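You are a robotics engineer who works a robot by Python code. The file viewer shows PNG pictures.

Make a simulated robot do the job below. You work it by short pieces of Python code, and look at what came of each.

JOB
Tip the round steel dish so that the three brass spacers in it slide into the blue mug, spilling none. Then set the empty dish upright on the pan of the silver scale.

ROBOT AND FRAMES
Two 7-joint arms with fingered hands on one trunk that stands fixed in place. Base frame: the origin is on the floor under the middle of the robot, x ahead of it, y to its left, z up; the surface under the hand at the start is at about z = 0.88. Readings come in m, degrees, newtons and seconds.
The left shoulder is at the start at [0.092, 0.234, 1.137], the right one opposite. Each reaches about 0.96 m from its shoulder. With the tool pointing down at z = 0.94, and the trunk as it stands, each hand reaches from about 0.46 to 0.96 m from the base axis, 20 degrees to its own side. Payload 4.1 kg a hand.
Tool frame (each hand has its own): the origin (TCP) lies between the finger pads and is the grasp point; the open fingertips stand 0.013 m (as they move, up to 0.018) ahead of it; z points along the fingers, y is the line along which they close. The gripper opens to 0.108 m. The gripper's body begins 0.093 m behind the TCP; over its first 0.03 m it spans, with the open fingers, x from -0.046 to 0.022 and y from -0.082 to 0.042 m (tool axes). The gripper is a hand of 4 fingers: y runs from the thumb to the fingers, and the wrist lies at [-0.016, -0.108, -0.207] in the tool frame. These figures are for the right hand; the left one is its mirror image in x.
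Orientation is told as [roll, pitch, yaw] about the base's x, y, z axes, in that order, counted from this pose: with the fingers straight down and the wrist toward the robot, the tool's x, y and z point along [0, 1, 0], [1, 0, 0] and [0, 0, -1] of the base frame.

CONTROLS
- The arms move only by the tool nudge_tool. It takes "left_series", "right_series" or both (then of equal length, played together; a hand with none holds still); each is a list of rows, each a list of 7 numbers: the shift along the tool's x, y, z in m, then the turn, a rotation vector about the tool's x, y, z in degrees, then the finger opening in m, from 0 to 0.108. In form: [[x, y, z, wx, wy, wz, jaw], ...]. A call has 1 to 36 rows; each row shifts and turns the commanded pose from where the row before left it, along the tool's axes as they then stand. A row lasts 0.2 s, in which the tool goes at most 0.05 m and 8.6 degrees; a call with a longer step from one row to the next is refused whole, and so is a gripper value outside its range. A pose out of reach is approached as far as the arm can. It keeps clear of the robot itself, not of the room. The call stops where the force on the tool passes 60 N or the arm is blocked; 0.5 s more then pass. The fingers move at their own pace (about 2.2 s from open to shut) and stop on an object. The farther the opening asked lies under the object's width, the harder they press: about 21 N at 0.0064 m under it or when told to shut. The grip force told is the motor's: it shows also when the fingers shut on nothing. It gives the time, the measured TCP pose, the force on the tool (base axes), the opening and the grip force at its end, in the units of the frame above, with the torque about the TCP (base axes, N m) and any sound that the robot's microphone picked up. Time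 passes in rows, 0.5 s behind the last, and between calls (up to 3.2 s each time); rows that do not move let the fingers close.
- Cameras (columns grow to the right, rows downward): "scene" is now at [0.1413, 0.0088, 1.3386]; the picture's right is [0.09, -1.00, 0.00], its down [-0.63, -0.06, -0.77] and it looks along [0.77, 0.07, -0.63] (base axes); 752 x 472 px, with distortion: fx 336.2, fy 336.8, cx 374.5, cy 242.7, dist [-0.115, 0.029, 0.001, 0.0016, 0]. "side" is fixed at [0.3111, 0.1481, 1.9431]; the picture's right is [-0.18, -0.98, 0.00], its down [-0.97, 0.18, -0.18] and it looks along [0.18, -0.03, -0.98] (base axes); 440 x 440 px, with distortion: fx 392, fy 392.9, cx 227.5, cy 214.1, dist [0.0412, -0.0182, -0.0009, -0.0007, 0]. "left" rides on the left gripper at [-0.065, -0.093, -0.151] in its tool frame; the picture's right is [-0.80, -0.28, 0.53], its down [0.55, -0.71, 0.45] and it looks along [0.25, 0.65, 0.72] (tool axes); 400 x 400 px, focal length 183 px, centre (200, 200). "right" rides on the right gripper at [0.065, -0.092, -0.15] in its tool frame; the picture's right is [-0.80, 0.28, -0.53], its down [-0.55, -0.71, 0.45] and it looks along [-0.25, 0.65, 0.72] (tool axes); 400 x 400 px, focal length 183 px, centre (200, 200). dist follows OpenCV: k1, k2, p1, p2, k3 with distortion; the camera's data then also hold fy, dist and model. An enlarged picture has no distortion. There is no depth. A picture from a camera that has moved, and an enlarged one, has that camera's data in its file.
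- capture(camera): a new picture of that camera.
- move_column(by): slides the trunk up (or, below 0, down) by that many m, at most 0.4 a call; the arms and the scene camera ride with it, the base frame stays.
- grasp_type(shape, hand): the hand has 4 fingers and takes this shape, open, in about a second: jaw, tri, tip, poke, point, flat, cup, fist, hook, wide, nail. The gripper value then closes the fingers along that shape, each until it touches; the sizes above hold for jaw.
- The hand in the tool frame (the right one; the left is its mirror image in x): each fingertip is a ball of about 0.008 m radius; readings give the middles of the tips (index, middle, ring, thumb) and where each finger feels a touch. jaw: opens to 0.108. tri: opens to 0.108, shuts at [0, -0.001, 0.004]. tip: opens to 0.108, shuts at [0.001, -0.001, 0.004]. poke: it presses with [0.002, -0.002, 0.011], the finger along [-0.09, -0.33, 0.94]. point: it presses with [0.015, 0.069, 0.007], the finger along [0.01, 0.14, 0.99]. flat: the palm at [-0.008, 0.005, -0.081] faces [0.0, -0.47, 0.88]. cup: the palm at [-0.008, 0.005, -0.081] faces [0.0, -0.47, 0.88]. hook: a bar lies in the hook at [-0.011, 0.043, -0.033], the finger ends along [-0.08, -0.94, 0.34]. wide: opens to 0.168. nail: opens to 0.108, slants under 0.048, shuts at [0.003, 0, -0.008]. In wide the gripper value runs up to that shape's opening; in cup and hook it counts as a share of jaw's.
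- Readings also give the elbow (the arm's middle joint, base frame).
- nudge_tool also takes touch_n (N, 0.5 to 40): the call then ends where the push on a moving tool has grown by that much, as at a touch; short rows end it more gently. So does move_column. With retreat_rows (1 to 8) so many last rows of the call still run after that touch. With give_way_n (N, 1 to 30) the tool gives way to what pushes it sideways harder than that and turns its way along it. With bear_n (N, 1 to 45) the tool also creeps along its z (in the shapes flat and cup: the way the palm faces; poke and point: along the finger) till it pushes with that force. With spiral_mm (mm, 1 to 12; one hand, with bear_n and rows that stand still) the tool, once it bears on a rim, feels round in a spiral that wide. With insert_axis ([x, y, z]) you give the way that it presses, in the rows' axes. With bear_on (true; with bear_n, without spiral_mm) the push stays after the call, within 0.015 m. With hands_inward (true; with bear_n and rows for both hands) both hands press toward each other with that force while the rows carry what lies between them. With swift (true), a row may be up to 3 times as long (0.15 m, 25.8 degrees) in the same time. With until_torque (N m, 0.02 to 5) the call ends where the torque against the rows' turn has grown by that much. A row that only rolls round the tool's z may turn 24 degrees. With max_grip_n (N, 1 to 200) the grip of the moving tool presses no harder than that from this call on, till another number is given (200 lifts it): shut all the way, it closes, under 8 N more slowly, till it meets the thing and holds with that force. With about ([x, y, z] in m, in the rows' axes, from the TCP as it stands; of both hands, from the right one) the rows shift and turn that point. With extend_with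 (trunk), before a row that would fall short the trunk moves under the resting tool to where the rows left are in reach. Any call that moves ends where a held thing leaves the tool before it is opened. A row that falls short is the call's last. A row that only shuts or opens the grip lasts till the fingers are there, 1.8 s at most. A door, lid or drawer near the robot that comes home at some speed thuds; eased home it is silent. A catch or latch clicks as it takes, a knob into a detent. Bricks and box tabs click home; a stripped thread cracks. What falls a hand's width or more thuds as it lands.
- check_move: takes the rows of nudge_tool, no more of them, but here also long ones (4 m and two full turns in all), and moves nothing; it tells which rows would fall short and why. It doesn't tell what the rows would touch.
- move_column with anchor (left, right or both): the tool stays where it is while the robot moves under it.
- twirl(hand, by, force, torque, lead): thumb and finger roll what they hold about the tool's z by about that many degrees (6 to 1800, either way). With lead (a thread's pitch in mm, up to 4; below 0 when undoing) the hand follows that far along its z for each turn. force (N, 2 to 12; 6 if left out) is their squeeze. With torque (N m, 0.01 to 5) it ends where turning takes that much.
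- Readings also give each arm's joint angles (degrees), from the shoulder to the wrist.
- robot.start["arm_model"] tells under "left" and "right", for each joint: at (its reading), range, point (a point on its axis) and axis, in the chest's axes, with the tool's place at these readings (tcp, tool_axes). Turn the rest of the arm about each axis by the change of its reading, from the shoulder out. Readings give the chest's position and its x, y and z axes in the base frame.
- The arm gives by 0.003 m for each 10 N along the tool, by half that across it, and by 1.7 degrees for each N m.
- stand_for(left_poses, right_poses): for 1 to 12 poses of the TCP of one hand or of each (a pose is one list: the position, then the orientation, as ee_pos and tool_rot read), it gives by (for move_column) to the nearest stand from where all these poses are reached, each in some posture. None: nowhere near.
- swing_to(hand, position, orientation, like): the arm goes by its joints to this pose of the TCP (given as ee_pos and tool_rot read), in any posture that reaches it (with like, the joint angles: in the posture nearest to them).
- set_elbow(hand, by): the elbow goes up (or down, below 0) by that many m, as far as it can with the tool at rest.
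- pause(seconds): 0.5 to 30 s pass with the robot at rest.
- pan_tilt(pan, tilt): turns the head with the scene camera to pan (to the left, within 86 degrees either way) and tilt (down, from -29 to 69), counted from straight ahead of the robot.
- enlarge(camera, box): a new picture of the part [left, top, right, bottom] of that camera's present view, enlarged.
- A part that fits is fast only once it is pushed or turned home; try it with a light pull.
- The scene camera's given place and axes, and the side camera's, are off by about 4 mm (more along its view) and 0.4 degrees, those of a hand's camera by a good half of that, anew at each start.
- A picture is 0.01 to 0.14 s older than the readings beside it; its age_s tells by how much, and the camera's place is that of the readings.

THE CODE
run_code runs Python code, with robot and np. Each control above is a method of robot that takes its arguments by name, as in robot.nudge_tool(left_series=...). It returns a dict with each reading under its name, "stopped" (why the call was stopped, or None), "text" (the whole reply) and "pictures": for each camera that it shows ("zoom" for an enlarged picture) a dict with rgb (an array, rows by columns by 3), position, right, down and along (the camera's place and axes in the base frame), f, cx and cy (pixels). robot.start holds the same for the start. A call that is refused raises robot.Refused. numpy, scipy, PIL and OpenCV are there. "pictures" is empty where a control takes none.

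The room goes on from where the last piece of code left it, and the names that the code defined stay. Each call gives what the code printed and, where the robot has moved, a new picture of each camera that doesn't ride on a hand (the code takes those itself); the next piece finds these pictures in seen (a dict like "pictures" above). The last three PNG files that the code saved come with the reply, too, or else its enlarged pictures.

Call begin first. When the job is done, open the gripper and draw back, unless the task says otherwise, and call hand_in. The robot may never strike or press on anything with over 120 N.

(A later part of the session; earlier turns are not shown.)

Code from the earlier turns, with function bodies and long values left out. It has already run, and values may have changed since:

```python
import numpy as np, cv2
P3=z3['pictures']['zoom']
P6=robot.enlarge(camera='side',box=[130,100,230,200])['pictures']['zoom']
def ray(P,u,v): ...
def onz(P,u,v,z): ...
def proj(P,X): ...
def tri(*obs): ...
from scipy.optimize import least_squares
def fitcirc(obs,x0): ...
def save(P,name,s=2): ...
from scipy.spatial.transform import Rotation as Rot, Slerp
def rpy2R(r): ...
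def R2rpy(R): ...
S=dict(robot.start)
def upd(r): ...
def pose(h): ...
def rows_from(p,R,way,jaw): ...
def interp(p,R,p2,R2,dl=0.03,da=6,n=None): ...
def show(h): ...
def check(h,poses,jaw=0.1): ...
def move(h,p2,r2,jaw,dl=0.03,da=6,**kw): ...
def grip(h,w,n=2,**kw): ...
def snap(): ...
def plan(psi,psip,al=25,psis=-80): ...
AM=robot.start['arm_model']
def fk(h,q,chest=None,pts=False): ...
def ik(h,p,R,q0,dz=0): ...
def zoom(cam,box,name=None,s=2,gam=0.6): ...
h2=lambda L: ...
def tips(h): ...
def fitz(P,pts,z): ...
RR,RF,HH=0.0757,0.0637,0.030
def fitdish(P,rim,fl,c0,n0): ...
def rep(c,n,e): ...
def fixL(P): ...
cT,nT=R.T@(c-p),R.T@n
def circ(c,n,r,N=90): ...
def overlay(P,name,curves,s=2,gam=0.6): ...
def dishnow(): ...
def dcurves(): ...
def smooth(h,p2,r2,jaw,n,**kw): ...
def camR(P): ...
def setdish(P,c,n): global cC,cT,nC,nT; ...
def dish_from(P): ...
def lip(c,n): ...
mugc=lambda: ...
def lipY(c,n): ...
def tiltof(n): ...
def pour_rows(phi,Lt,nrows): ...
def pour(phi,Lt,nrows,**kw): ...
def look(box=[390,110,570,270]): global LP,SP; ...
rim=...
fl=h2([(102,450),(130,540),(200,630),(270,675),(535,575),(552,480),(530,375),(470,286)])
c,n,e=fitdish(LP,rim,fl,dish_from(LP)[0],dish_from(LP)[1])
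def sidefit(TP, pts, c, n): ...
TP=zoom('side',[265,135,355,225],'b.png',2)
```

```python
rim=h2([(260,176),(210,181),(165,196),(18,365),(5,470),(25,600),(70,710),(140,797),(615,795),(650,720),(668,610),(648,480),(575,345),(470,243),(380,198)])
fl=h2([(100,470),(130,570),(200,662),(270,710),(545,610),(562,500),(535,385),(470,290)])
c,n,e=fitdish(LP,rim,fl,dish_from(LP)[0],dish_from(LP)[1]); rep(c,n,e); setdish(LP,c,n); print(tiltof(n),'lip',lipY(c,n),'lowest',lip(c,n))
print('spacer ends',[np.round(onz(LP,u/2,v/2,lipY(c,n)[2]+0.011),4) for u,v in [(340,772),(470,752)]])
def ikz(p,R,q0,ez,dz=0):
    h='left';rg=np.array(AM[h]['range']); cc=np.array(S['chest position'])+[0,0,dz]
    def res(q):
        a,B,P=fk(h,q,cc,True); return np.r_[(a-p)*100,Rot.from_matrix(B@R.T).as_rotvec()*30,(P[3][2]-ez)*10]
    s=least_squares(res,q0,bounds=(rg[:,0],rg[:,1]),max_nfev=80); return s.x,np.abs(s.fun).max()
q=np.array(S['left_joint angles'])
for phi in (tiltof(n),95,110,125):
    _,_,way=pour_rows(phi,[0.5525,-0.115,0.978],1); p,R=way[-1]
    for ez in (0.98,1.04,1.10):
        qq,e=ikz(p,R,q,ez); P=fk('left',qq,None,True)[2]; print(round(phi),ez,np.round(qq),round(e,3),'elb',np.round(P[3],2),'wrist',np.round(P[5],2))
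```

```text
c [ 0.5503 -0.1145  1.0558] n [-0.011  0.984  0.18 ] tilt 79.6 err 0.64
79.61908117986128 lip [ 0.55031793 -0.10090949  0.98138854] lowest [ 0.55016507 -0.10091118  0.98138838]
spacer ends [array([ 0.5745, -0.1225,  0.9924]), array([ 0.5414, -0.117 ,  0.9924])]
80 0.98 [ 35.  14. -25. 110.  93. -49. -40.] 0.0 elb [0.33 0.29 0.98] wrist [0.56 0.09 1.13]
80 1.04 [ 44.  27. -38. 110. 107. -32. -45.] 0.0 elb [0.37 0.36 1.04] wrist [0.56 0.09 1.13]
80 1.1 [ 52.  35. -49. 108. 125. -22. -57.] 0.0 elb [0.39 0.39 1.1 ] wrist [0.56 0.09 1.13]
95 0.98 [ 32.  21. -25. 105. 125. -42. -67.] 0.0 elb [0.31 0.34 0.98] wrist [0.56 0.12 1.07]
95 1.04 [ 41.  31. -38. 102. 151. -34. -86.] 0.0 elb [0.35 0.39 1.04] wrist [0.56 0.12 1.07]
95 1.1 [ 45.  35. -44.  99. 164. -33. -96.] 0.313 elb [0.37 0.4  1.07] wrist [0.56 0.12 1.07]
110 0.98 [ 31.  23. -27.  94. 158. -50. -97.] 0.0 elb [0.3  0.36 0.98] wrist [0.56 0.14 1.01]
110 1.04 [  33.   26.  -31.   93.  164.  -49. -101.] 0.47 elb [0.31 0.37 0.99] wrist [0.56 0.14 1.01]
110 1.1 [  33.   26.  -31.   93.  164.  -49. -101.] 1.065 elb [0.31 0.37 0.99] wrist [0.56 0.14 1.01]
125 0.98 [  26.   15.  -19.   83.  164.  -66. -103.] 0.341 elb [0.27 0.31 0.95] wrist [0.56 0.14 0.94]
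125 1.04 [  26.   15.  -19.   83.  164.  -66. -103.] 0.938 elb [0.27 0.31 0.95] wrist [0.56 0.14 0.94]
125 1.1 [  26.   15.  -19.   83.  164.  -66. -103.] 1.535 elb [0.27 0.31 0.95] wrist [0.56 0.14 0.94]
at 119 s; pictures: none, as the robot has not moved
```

```python
print('table edge',[np.round(onz(P3,u,v,0.88),3) for u,v in [(215,436),(439,397)]])
for dz in (0,0.08,0.15):
  for phi in (95,105,115):
    _,_,way=pour_rows(phi,[0.5525,-0.115,0.978],1); p,R=way[-1]
    for ez in (0.98,1.02,1.06):
        qq,e=ikz(p,R,q,ez,dz); P=fk('left',qq,np.array(S['chest position'])+[0,0,dz],True)[2]; print(dz,round(phi),ez,np.round(qq),round(e,3),'elb',np.round(P[3],2),'wrist',np.round(P[5],2))
```

```text
table edge [array([0.307, 0.148, 0.88 ]), array([ 0.303, -0.129,  0.88 ])]
0 95 0.98 [ 32.  21. -25. 105. 125. -42. -67.] 0.0 elb [0.31 0.34 0.98] wrist [0.56 0.12 1.07]
0 95 1.02 [ 38.  28. -34. 103. 142. -36. -79.] 0.0 elb [0.34 0.37 1.02] wrist [0.56 0.12 1.07]
0 95 1.06 [ 44.  34. -42. 100. 160. -33. -93.] 0.0 elb [0.36 0.4  1.06] wrist [0.56 0.12 1.07]
0 105 0.98 [ 31.  23. -26.  98. 148. -46. -88.] 0.0 elb [0.3  0.35 0.98] wrist [0.56 0.13 1.03]
0 105 1.02 [  36.   29.  -35.   95.  164.  -44. -100.] 0.053 elb [0.33 0.38 1.01] wrist [0.56 0.13 1.03]
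0 105 1.06 [  36.   29.  -35.   95.  164.  -43. -100.] 0.449 elb [0.33 0.38 1.02] wrist [0.56 0.13 1.03]
0 115 0.98 [  30.   22.  -27.   90.  164.  -55. -102.] 0.061 elb [0.3  0.35 0.97] wrist [0.56 0.14 0.98]
0 115 1.02 [  30.   22.  -27.   90.  164.  -55. -102.] 0.459 elb [0.3  0.35 0.97] wrist [0.56 0.14 0.98]
0 115 1.06 [  30.   22.  -27.   90.  164.  -55. -102.] 0.856 elb [0.3  0.35 0.97] wrist [0.56 0.14 0.98]
0.08 95 0.98 [ 21.  -4.  -4.  98. 103. -72. -67.] 0.205 elb [0.23 0.2  1.  ] wrist [0.56 0.12 1.07]
0.08 95 1.02 [ 25.  12. -19.  97. 121. -55. -75.] 0.0 elb [0.27 0.29 1.02] wrist [0.56 0.12 1.07]
0.08 95 1.06 [ 32.  23. -32.  94. 140. -45. -87.] 0.0 elb [0.31 0.35 1.06] wrist [0.56 0.12 1.07]
0.08 105 0.98 [ 20.  -4.  -1.  92. 115. -74. -76.] 0.169 elb [0.23 0.2  1.  ] wrist [0.56 0.13 1.03]
0.08 105 1.02 [ 24.  13. -19.  89. 138. -59. -89.] 0.0 elb [0.26 0.3  1.02] wrist [0.56 0.13 1.03]
0.08 105 1.06 [  31.   23.  -33.   86.  159.  -54. -103.] 0.0 elb [0.3  0.35 1.06] wrist [0.56 0.13 1.03]
0.08 115 0.98 [ 19.  -4.   2.  84. 126. -79. -84.] 0.162 elb [0.23 0.21 1.  ] wrist [0.56 0.14 0.98]
0.08 115 1.02 [  25.   13.  -19.   79.  152.  -68. -100.] 0.0 elb [0.26 0.3  1.02] wrist [0.56 0.14 0.98]
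0.08 115 1.06 [  28.   19.  -29.   77.  164.  -66. -109.] 0.19 elb [0.29 0.33 1.04] wrist [0.56 0.14 0.98]
0.15 95 0.98 [ 20.  -4.  -4.  88. 106. -75. -78.] 0.871 elb [0.23 0.2  1.07] wrist [0.56 0.12 1.07]
0.15 95 1.02 [ 20.  -4.  -4.  88. 106. -75. -78.] 0.473 elb [0.23 0.2  1.07] wrist [0.56 0.12 1.07]
0.15 95 1.06 [ 20.  -4.  -4.  87. 106. -75. -78.] 0.074 elb [0.23 0.2  1.07] wrist [0.56 0.12 1.07]
0.15 105 0.98 [ 20.  -4.   0.  80. 117. -81. -86.] 0.871 elb [0.23 0.2  1.07] wrist [0.56 0.13 1.03]
0.15 105 1.02 [ 20.  -4.   0.  80. 117. -81. -86.] 0.472 elb [0.23 0.2  1.07] wrist [0.56 0.13 1.03]
0.15 105 1.06 [ 20.  -4.   0.  80. 117. -81. -86.] 0.073 elb [0.23 0.2  1.07] wrist [0.56 0.13 1.03]
0.15 115 0.98 [ 21.  -4.   4.  69. 127. -88. -93.] 0.907 elb [0.24 0.2  1.07] wrist [0.56 0.14 0.98]
0.15 115 1.02 [ 21.  -4.   4.  69. 127. -88. -93.] 0.509 elb [0.24 0.2  1.07] wrist [0.56 0.14 0.98]
0.15 115 1.06 [ 21.  -4.   4.  69. 127. -88. -93.] 0.111 elb [0.24 0.2  1.07] wrist [0.56 0.14 0.98]
at 119 s; pictures: none, as the robot has not moved
```

```python
pour(tiltof(dishnow()[1]),[0.5515,-0.102,0.986],4)
for i in range(2):
    r=upd(robot.move_column(by=0.045,anchor='left')); show('left'); print(S['chest position'],'lip',lipY(*dishnow()))
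look([390,130,530,270])
TP=zoom('side',[265,135,355,225],'b.png',2)
```

```text
left pos [0.5429, -0.1308, 1.1196] rot [0.8, -58.2, -90.8] F [0.0, 0.2, -2.7] T [-0.01, 0.0, -0.01] w 0.0039 g 21.2 
  q [41.8, 27.3, -35.9, 112.5, 104.3, -34.5, -41.8] elbow [0.3559, 0.3619, 1.0305] stopped None
  touch [[-0.0074, 0.0008, 0.0033], [0.01, 0.0031, 0.0044], None, [-0.0019, -0.0009, 0.0018]] {} head pan, tilt: [7.9, 55.0]
left pos [0.5432, -0.1309, 1.1191] rot [0.8, -58.2, -90.8] F [0.1, 0.7, -4.1] T [0.02, -0.01, 0.0] w 0.0038 g 21.0 
  q [38.0, 25.3, -35.8, 109.0, 107.4, -36.8, -50.2] elbow [0.3397, 0.3542, 1.0573] stopped None
[0.0045, -0.0022, 1.3124] lip [ 0.55061793 -0.10160949  0.98418854]
left pos [0.5442, -0.1319, 1.1201] rot [0.8, -58.2, -90.8] F [-0.2, -0.2, -3.3] T [0.01, 0.03, 0.02] w 0.0035 g 20.9 
  q [34.6, 23.0, -35.3, 104.8, 110.0, -39.8, -58.2] elbow [0.3217, 0.3456, 1.0799] stopped None
[0.0059, -0.0021, 1.3567] lip [ 0.55161793 -0.10260949  0.98518854]
model tilt 79.6 n [-0.011  0.983  0.181] lip [ 0.5526 -0.101   0.9852]
at 123 s; pictures: scene, side, a.png, c.png, b.png
```

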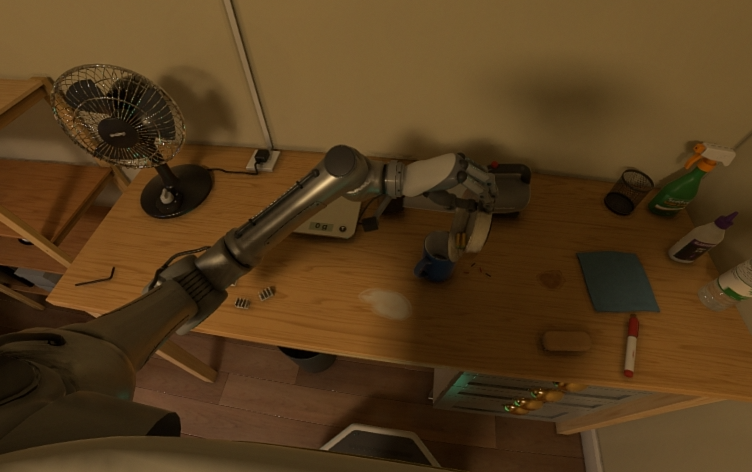

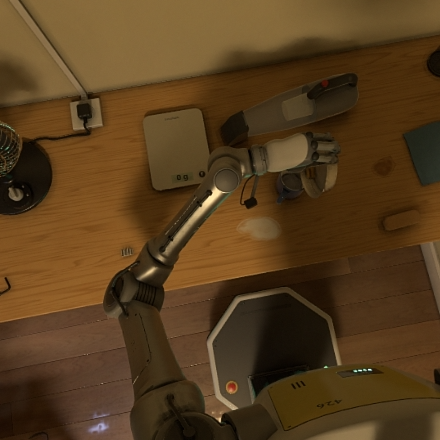

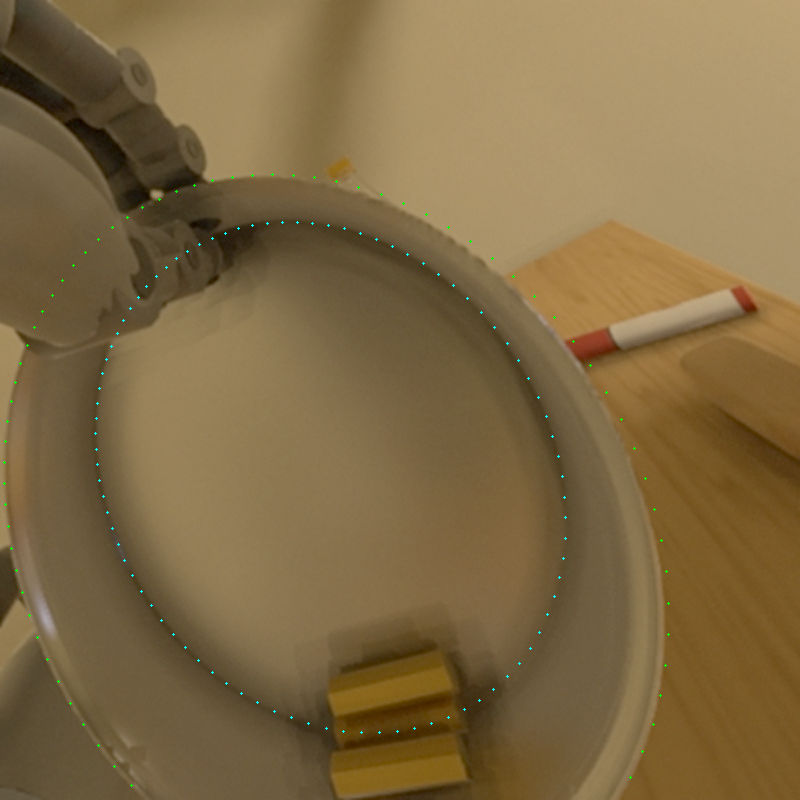

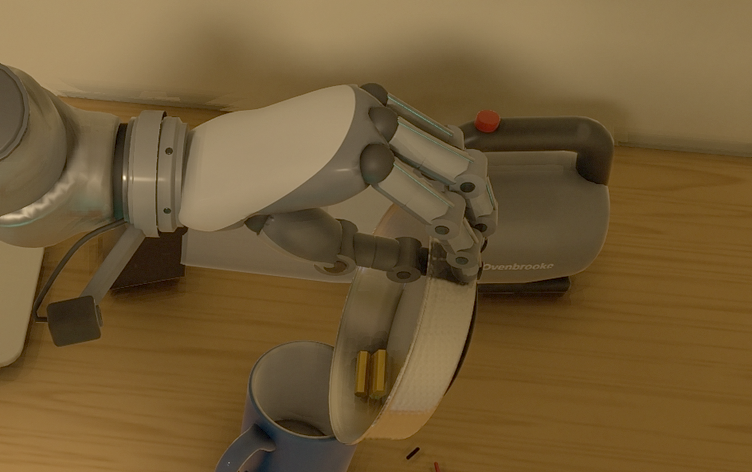

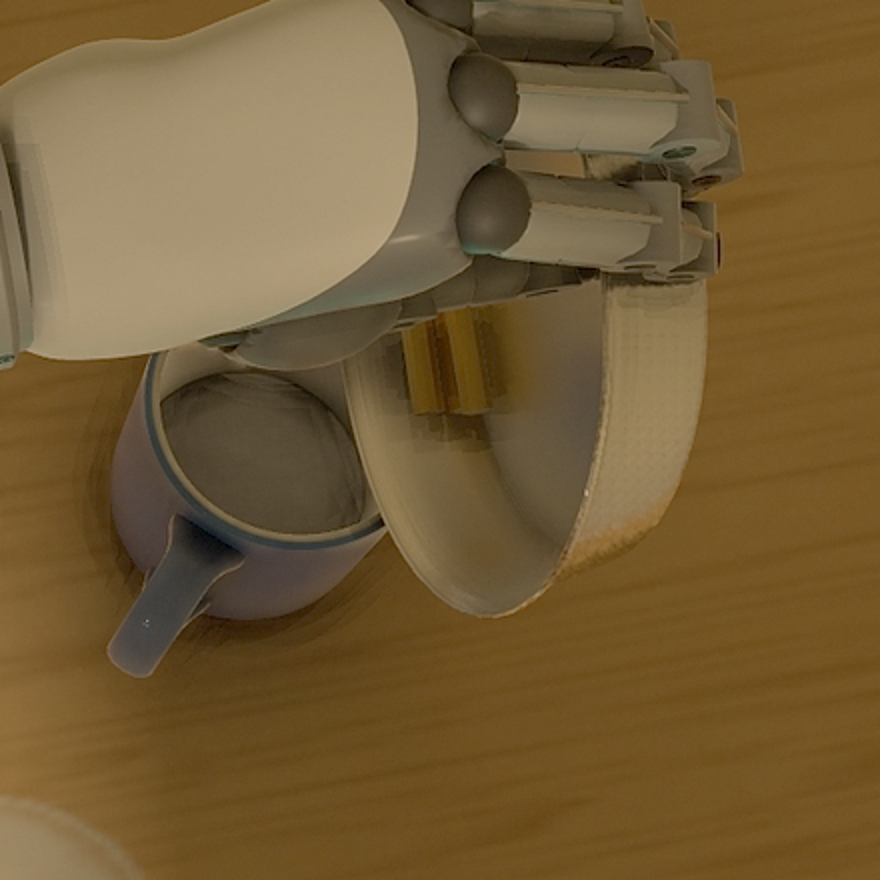

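```python
pour(80,[0.550,-0.104,0.980],4)
r=pour(92,[0.550,-0.115,0.978],24); print(r['text'][-300:])
look([385,155,525,295])
TP=zoom('side',[265,135,355,225],'b.png',2)
```

```text
left pos [0.5417, -0.1308, 1.1137] rot [0.8, -58.6, -90.8] F [-1.1, -0.1, -3.2] T [0.01, -0.01, 0.03] w 0.0035 g 21.2 
  q [33.8, 22.5, -34.9, 104.4, 110.5, -40.3, -59.6] elbow [0.3137, 0.3443, 1.0764] stopped None
  touch [[-0.0088, 0.0001, 0.0032], [0.0096, 0.0036, 0.004], None, [-0.0016, -0.0004, 0.0027]] {} head pan, tilt: [7.9, 55.0]
left pos [0.5415, -0.1148, 1.1173] rot [1.3, -70.4, -91.5] F [0.1, 0.9, -3.1] T [0.0, 0.03, 0.01] w 0.0035 g 21.1 
  q [27.0, 16.0, -24.9, 98.5, 121.8, -49.8, -74.2] elbow [0.2792, 0.3154, 1.0393] stopped None
  touch [[-0.0085, 0.0012, 0.002], [0.0099, 0.0033, 0.0025], [0.0246, -0.0005, 0.0], [-0.0022, -0.0006, 0.0017]] {'heard': 'thud'} heard: thud
elbow: [0.0874, -0.5904, 1.5137]
left joints allow a turn about the tool's z of: [150.0, -30.0]
trunk travel left (down, up): [-0.865, 0.075]
chest position: [0.0054, -0.002, 1.3567]
chest axes: [[1.0, 0.0, -0.0033], [0.0, 1.0, 0.0018], [0.0033, -0.0018, 1.0]]
head pan, tilt: [7.9, 55.0]
heard: thud
model tilt 92.0 n [-0.005  0.999 -0.035] lip [ 0.5489 -0.1155  0.9792]
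at 129 s; pictures: scene, side, a.png, c.png, b.png
```

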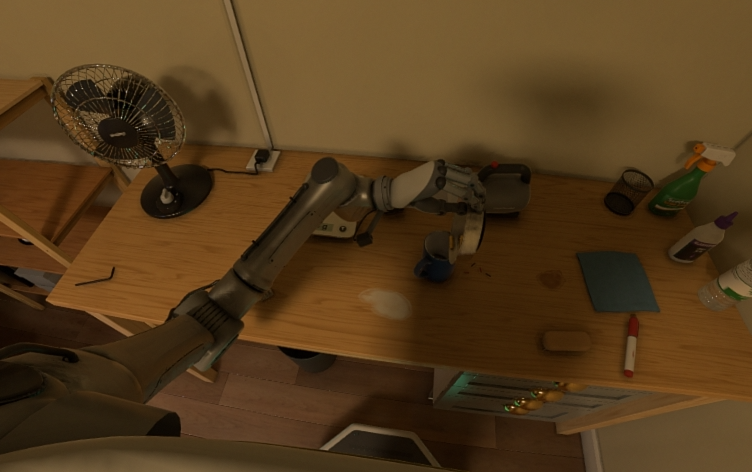

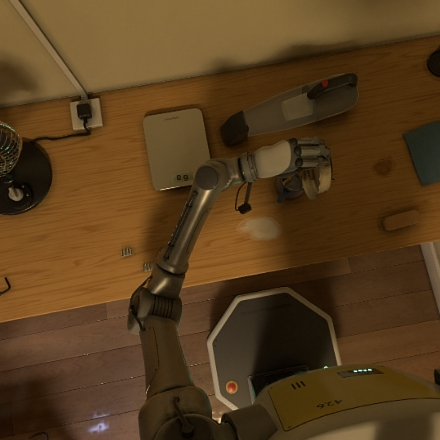

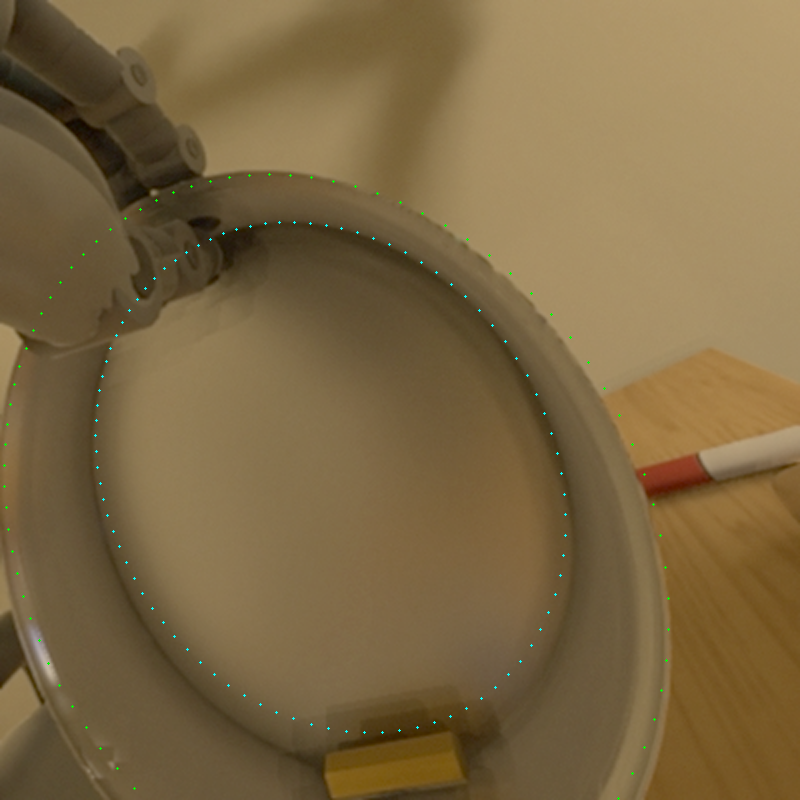

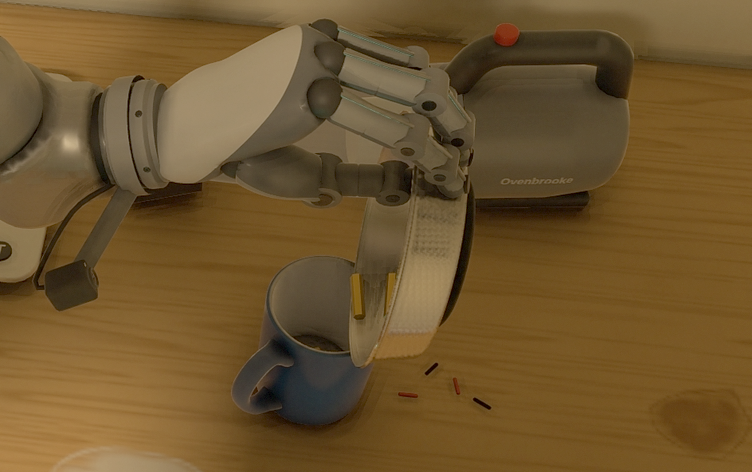

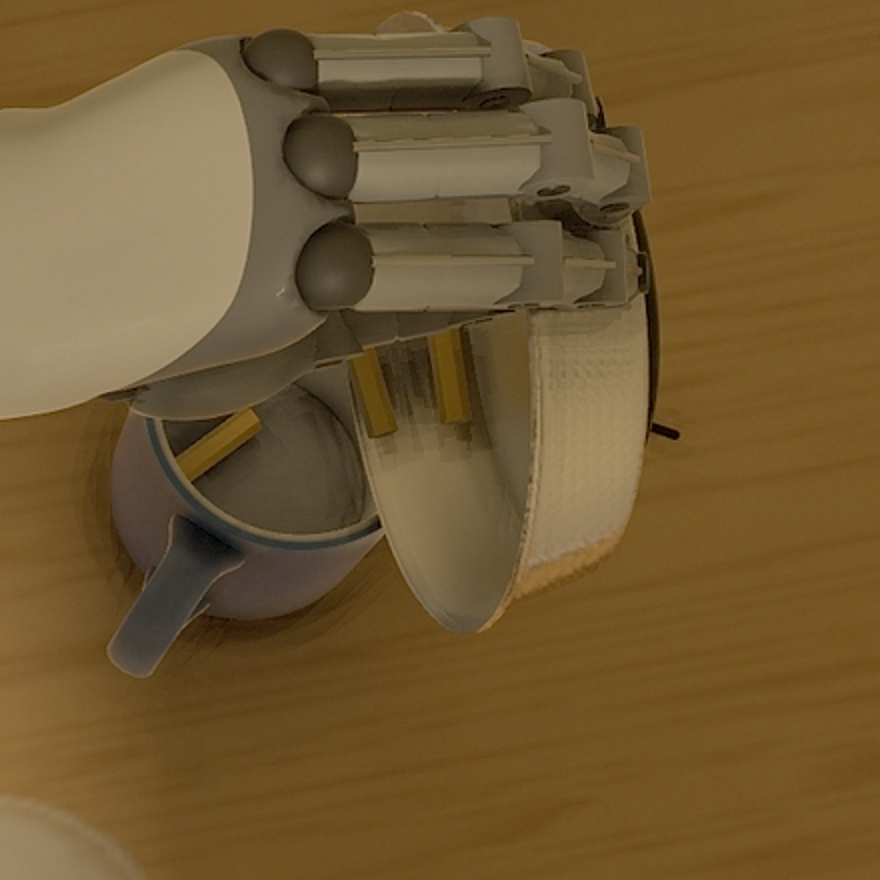

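```python
r=pour(104,[0.550,-0.1215,0.979],24)
r=upd(robot.pause(seconds=1.5)); print(r.get('heard'))
look([385,155,525,295])
TP=zoom('side',[265,135,355,225],'b.png',2)
```

```text
left pos [0.5414, -0.0925, 1.1139] rot [3.4, -82.6, -93.1] F [0.1, 0.3, -2.4] T [0.02, 0.02, 0.01] w 0.0032 g 20.2 
  q [22.5, 10.1, -16.7, 90.5, 132.0, -60.7, -86.0] elbow [0.2473, 0.2811, 1.0174] stopped None
  touch [[-0.0079, 0.0027, 0.0017], [0.0091, 0.0035, 0.0032], None, [-0.0023, -0.0002, 0.0021]] {'heard': 'thud'} heard: thud
None
model tilt 104.3 n [-0.011  0.969 -0.248] lip [ 0.549  -0.1228  0.9796]
at 136 s; pictures: scene, side, a.png, c.png, b.png
```

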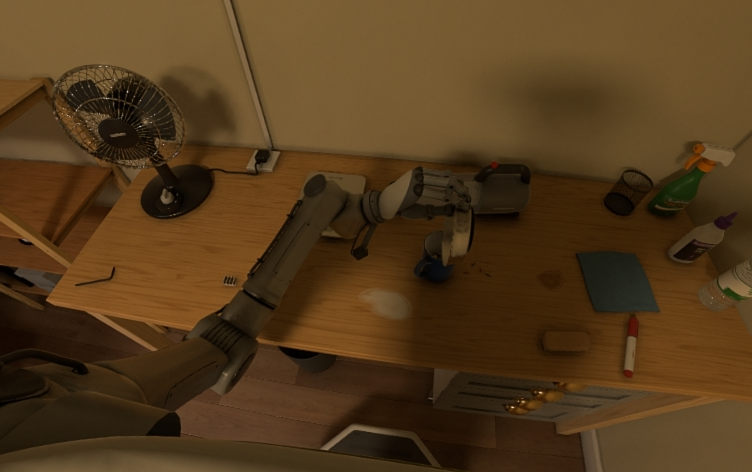

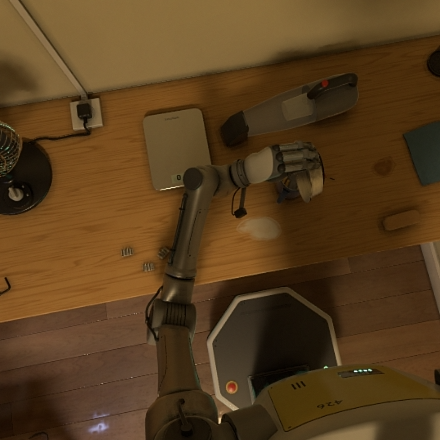

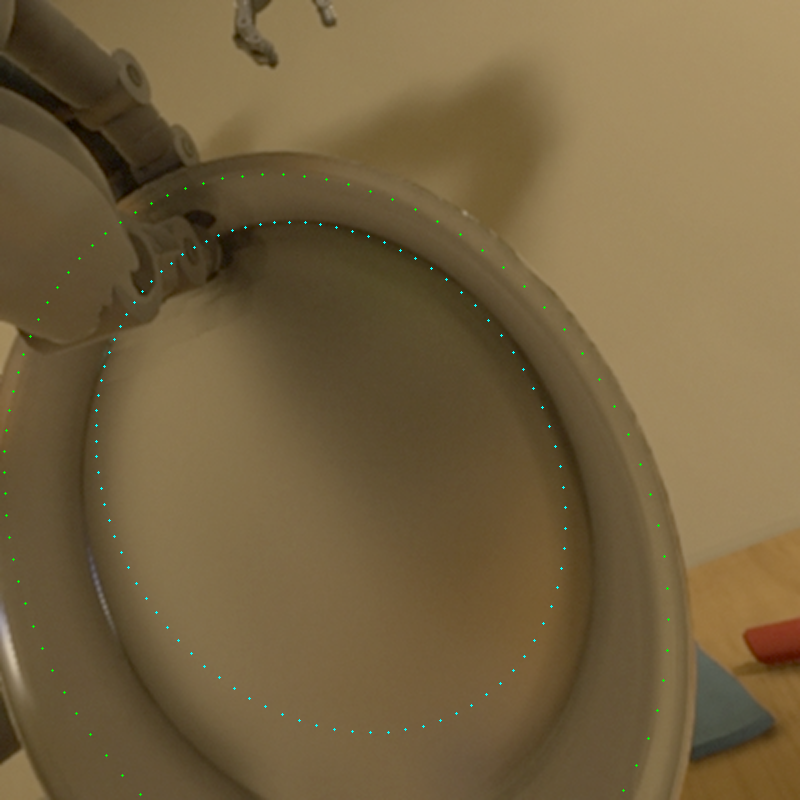

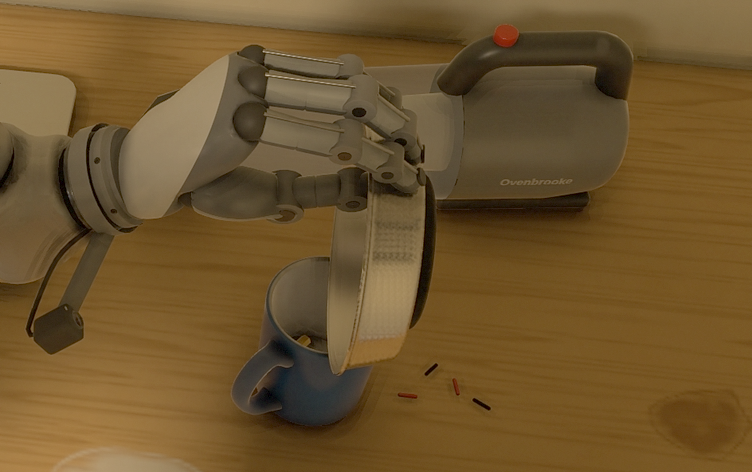

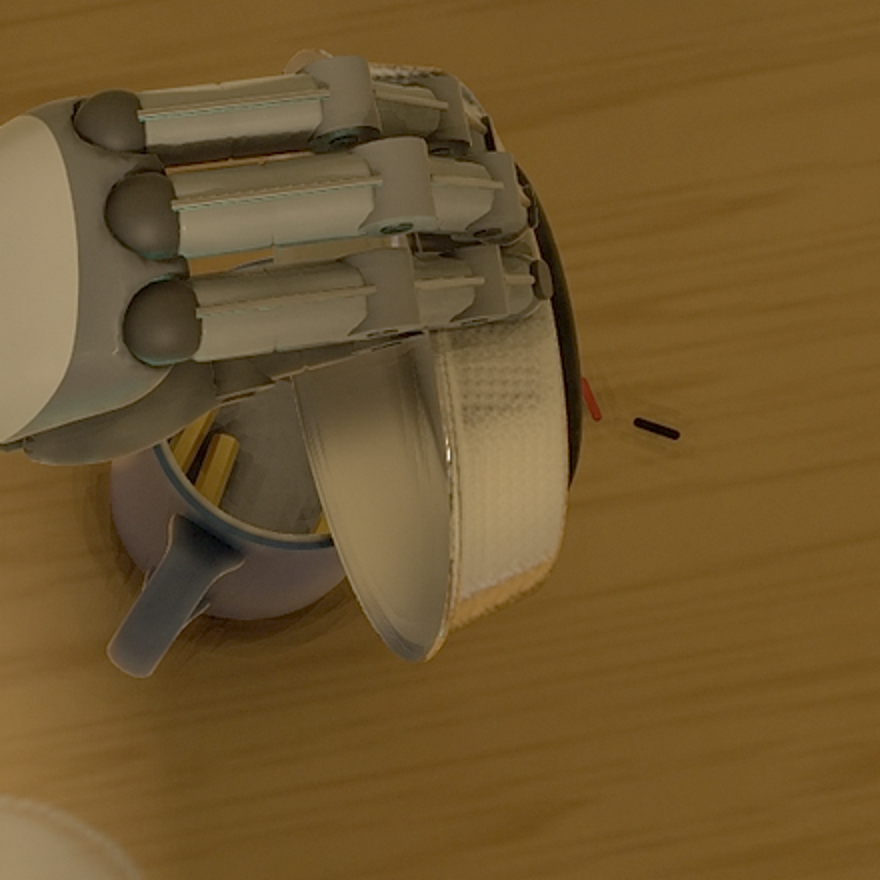

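```python
p,R=pose('left')
smooth('left',p+[0,0,0.045],R,0.0,10)
smooth('left',[0.545,-0.05,1.15],[0,-30,-90],0.0,30)
LQ=zoom('left',[150,170,380,400],'a.png')
smooth('left',[0.56,0.05,1.10],[0,30,-90],0.0,34)
LP=fixL(zoom('left',[150,170,380,400],'b.png'))
SP=zoom('scene',[280,150,480,300],'c.png',1)
```

```text
left pos [0.5428, -0.0931, 1.1592] rot [3.5, -82.6, -93.3] F [-0.3, -0.4, -3.2] T [0.05, -0.03, 0.02] w 0.0032 g 21.2 
  q [24.2, 12.3, -17.6, 96.8, 131.6, -55.0, -80.6] elbow [0.2637, 0.2967, 1.0296] stopped None
  touch [[-0.0088, 0.0031, 0.0016], [0.0092, 0.0032, 0.0028], None, [-0.0017, -0.0001, 0.0034]] []
left pos [0.5451, -0.0499, 1.1511] rot [-0.2, -30.4, -90.1] F [-0.1, 0.3, -3.7] T [-0.09, 0.0, 0.0] w 0.0032 g 21.4 
  q [50.8, 42.4, -46.4, 117.4, 93.9, -43.8, -23.8] elbow [0.3769, 0.436, 1.2071] stopped None
  touch [[-0.0076, 0.0019, 0.0046], [0.0091, 0.0031, 0.005], None, [-0.0018, -0.0014, 0.0011]] []
left pos [0.5608, 0.0496, 1.0985] rot [0.1, 30.0, -90.0] F [-0.1, -0.1, -3.4] T [-0.22, 0.04, -0.03] w 0.0034 g 21.3 
  q [76.3, 38.6, -70.4, 110.4, 84.3, -83.7, -4.3] elbow [0.4499, 0.3644, 1.3354] stopped None
  touch [[-0.0083, 0.0031, 0.0046], [0.0102, 0.0043, 0.0059], None, [-0.0025, -0.0029, -0.0008]] []
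at 152 s; pictures: scene, side, a.png, b.png, c.png
```

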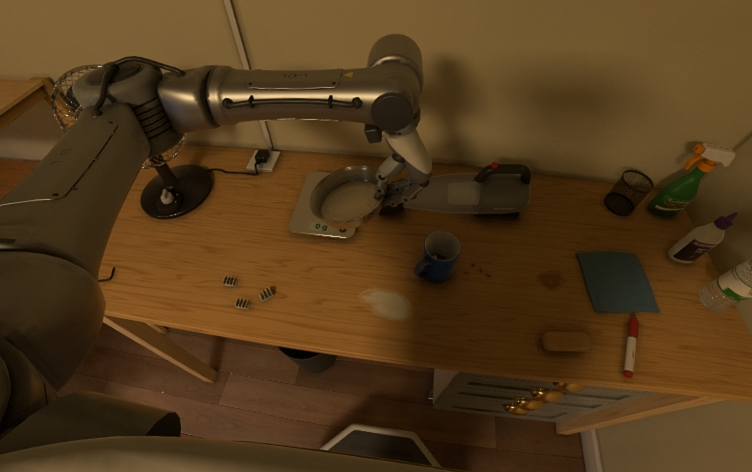

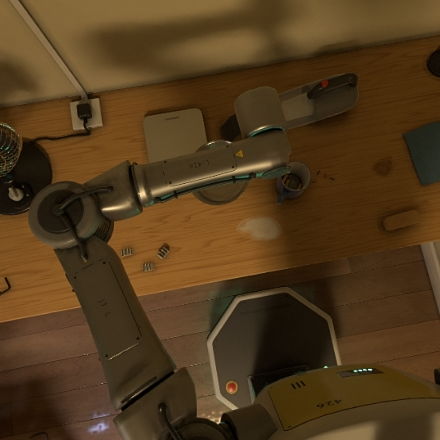

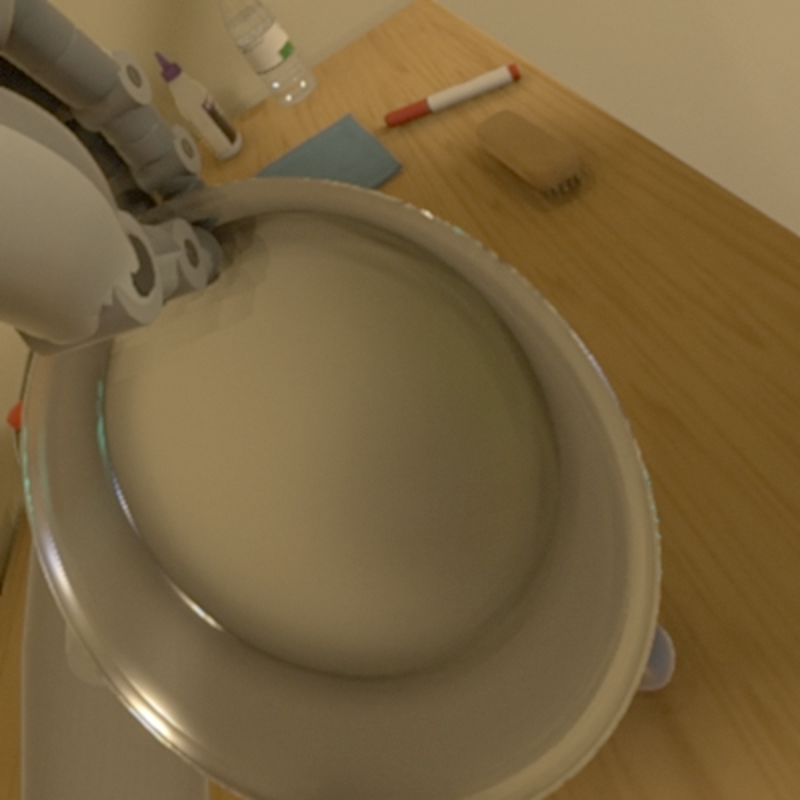

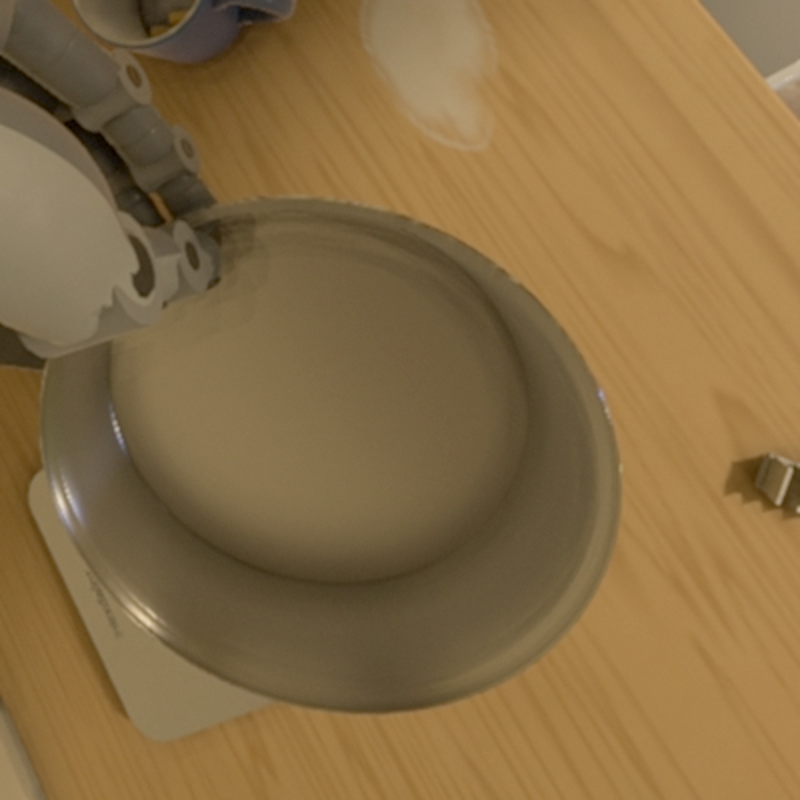

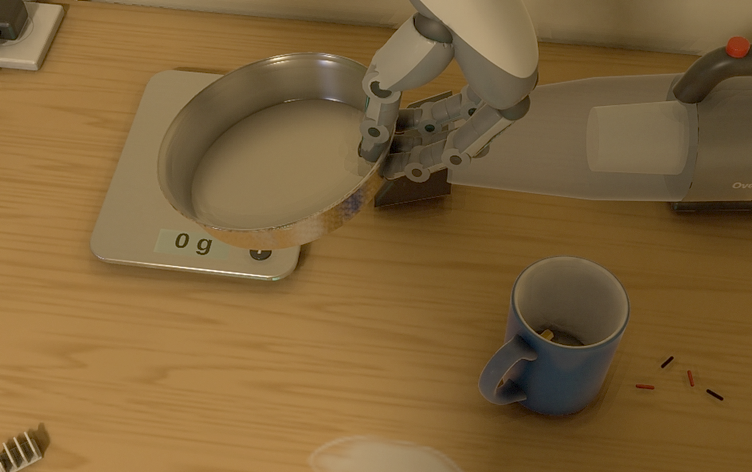

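```python
rim=h2([(295,197),(230,204),(180,220),(46,365),(40,430),(60,520),(110,598),(200,668),(290,704),(370,713),(480,690),(575,615),(622,480),(600,385),(545,303),(460,238),(380,207)])
fl=h2([(110,390),(135,462),(200,540),(280,576),(345,583),(430,567),(500,505),(527,415),(510,340),(465,272)])
c,n,e=fitdish(LP,rim,fl,dish_from(LP)[0],[0,0.2,1]); rep(c,n,e); setdish(LP,c,n); print(tiltof(n),cT,nT)
print('scale edges',[np.round(onz(P6,*uv,0.897),3) for uv in [(75,235),(337,190),(180,50),(235,377),(316,324),(180,328),(274,315)]])
print('nozzle',[np.round(onz(P3,*uv,0.92),3) for uv in [(198,85),(213,124),(245,46),(262,102)]])
T2=zoom('side',[265,150,325,210],'a.png',2)
LM2=zoom('left',[140,115,250,205],'b.png',2)
```

```text
c [0.5673 0.1166 1.0901] n [-0.001  0.217  0.976] tilt 12.6 err 0.49
12.550869360853543 [ 0.0063821  -0.0538503   0.04083605] [ 4.35693943e-04 -6.76244280e-01 -7.36677327e-01]
scale edges [array([0.711, 0.302, 0.897]), array([0.71 , 0.134, 0.897]), array([0.822, 0.217, 0.897]), array([0.601, 0.217, 0.897]), array([0.625, 0.162, 0.897]), array([0.638, 0.246, 0.897]), array([0.636, 0.187, 0.897])]
nozzle [array([0.736, 0.09 , 0.92 ]), array([0.682, 0.081, 0.92 ]), array([0.776, 0.023, 0.92 ]), array([0.699, 0.016, 0.92 ])]
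at 152 s; pictures: a.png, b.png
```

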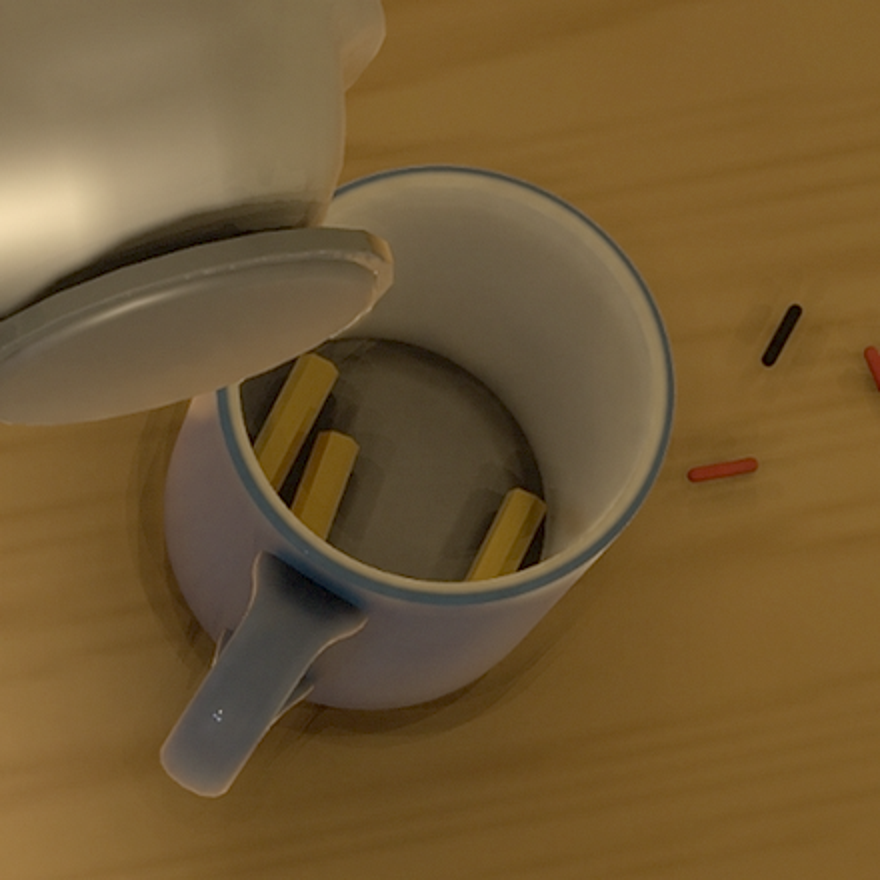

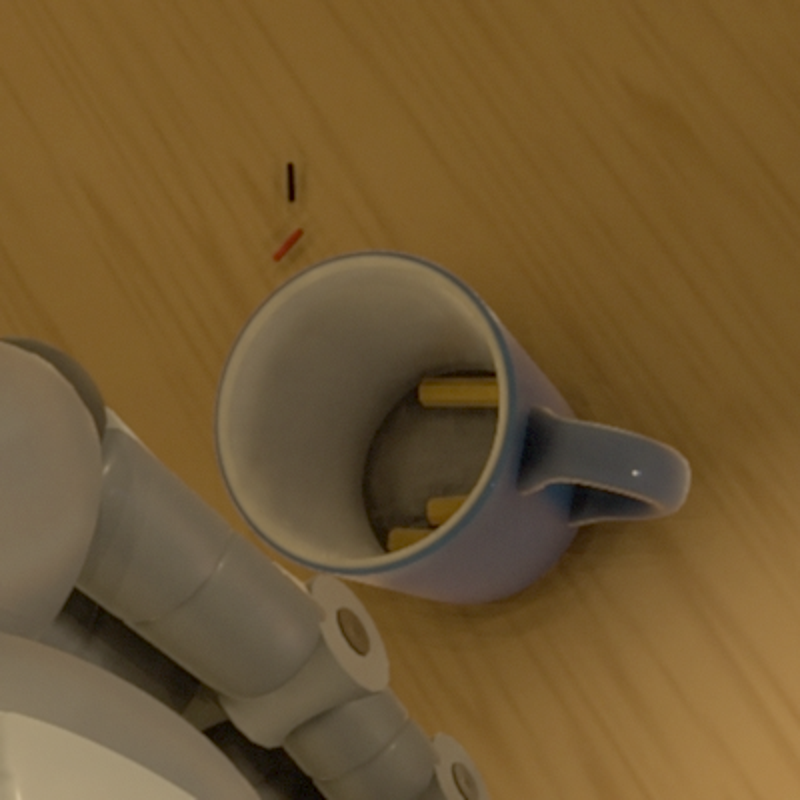

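```python
def tcp_for(center_xy,z,rpy):
    R=rpy2R(rpy); o=R@cT; return [center_xy[0]-o[0],center_xy[1]-o[1],z]
SC=np.array([0.730,0.215])
check('left',[([0.61,0.15,1.04],[0,32,-135]),(tcp_for(SC,0.99,[0,32,-180]),[0,32,-179.9]),(tcp_for(SC,0.92,[0,25,-180]),[0,25,-179.9]),(tcp_for(SC,1.05,[0,22,-180]),[0,22,-179.9])],0.0)
smooth('left',[0.62,0.15,1.05],[0,32,-135],0.0,24)
smooth('left',tcp_for(SC,0.985,[0,32,-180]),[0,32,-180],0.0,24)
LP=fixL(zoom('left',[0,0,400,400])); c,n=dish_from(LP); rep(c,n,0)
def rect(x0,x1,y0,y1,z):
    t=np.linspace(0,1,30)[:,None];C=np.array([[x0,y0,z],[x1,y0,z],[x1,y1,z],[x0,y1,z],[x0,y0,z]])
    return np.vstack([C[i]+(C[i+1]-C[i])*t for i in range(4)])
overlay(LP,'a.png',[(circ(c,n,RR),(0,255,0)),(rect(0.601,0.822,0.134,0.302,0.897),(255,0,0))])
```

```text
every row is in reach
left fingertips at the last pose, as now bent (base frame): [[0.658, 0.23, 1.047], [0.657, 0.212, 1.045], [0.658, 0.195, 1.05], [0.671, 0.223, 1.053]]
left pos [0.6199, 0.1498, 1.0529] rot [0.0, 32.5, -134.8] F [0.3, -0.6, -3.0] T [-0.17, 0.14, -0.02] w 0.0026 g 21.0 
  q [72.6, 46.1, -73.7, 105.7, 85.9, -82.3, -61.6] elbow [0.4254, 0.4122, 1.326] stopped None
  touch [[-0.0078, 0.0033, 0.0056], [0.0101, 0.0046, 0.0071], None, [-0.0017, -0.0035, -0.0027]] []
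left pos [0.6612, 0.2218, 0.9841] rot [0.3, 31.7, 179.9] F [0.1, 0.5, -2.1] T [0.03, 0.16, -0.01] w 0.003 g 21.2 
  q [67.6, 49.7, -78.5, 97.6, 84.0, -78.5, -119.1] elbow [0.4053, 0.442, 1.308] stopped None
  touch [[-0.0085, 0.0029, 0.0047], [0.0088, 0.0053, 0.0057], None, [-0.0015, -0.0019, -0.0022]] []
c [0.7291 0.2131 0.9765] n [0.192 0.003 0.981] tilt 11.1 err 0
at 162 s; pictures: scene, side, a.png
```

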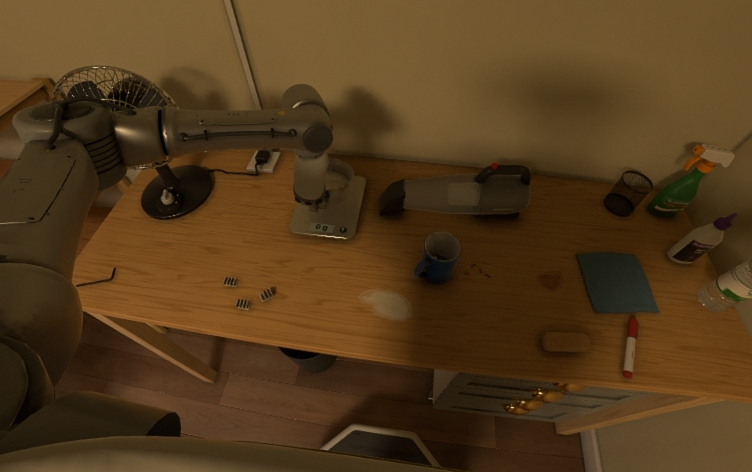

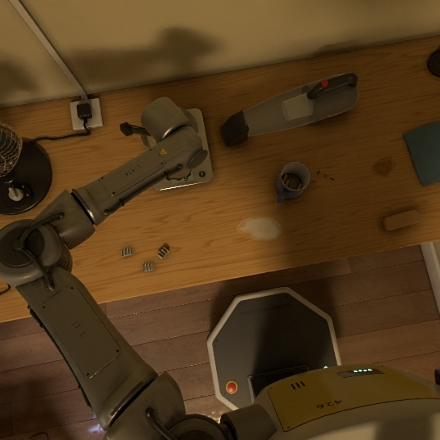

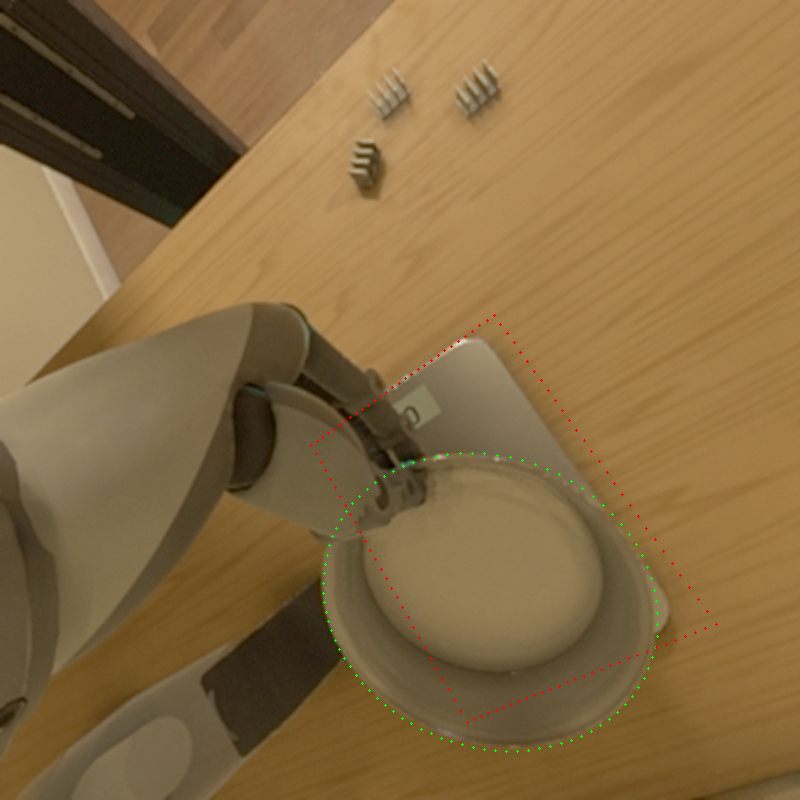

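```python
print([np.round(onz(LP,u/2,v/2,0.897),3) for u,v in [(495,352),(580,475),(662,590),(400,386),(450,349)]])
smooth('left',[0.661,0.217,0.952],[0,34,-180],0.0,12)
LP=fixL(zoom('left',[160,140,380,390])); c,n=dish_from(LP); rep(c,n,0); print('low point',c-n*0.035+0.064*(lip(c,n)-c)/RR)
overlay(LP,'a.png',[(circ(c,n,RR),(0,255,0)),(rect(0.601,0.822,0.134,0.302,0.897),(255,0,0))])
SP=zoom('scene',[270,150,390,250],'c.png',1)
TP=zoom('side',[125,90,235,200],'b.png',2)
```

```text
[array([0.622, 0.289, 0.897]), array([0.717, 0.288, 0.897]), array([0.795, 0.289, 0.897]), array([0.603, 0.221, 0.897]), array([0.603, 0.265, 0.897])]
left pos [0.6598, 0.2165, 0.9505] rot [-0.4, 33.9, 179.7] F [0.1, 0.8, -3.5] T [-0.02, 0.2, -0.01] w 0.003 g 21.1 
  q [64.9, 47.9, -80.2, 97.1, 78.5, -75.3, -117.2] elbow [0.4034, 0.4364, 1.2902] stopped None
  touch [[-0.0083, 0.0024, 0.0054], [0.0094, 0.005, 0.0054], None, [-0.0022, -0.0034, -0.0019]] []
c [0.7281 0.2081 0.9449] n [ 0.153 -0.009  0.988] tilt 8.8 err 0
low point [0.78585332 0.20466395 0.90055572]
at 165 s; pictures: scene, side, a.png, c.png, b.png
```

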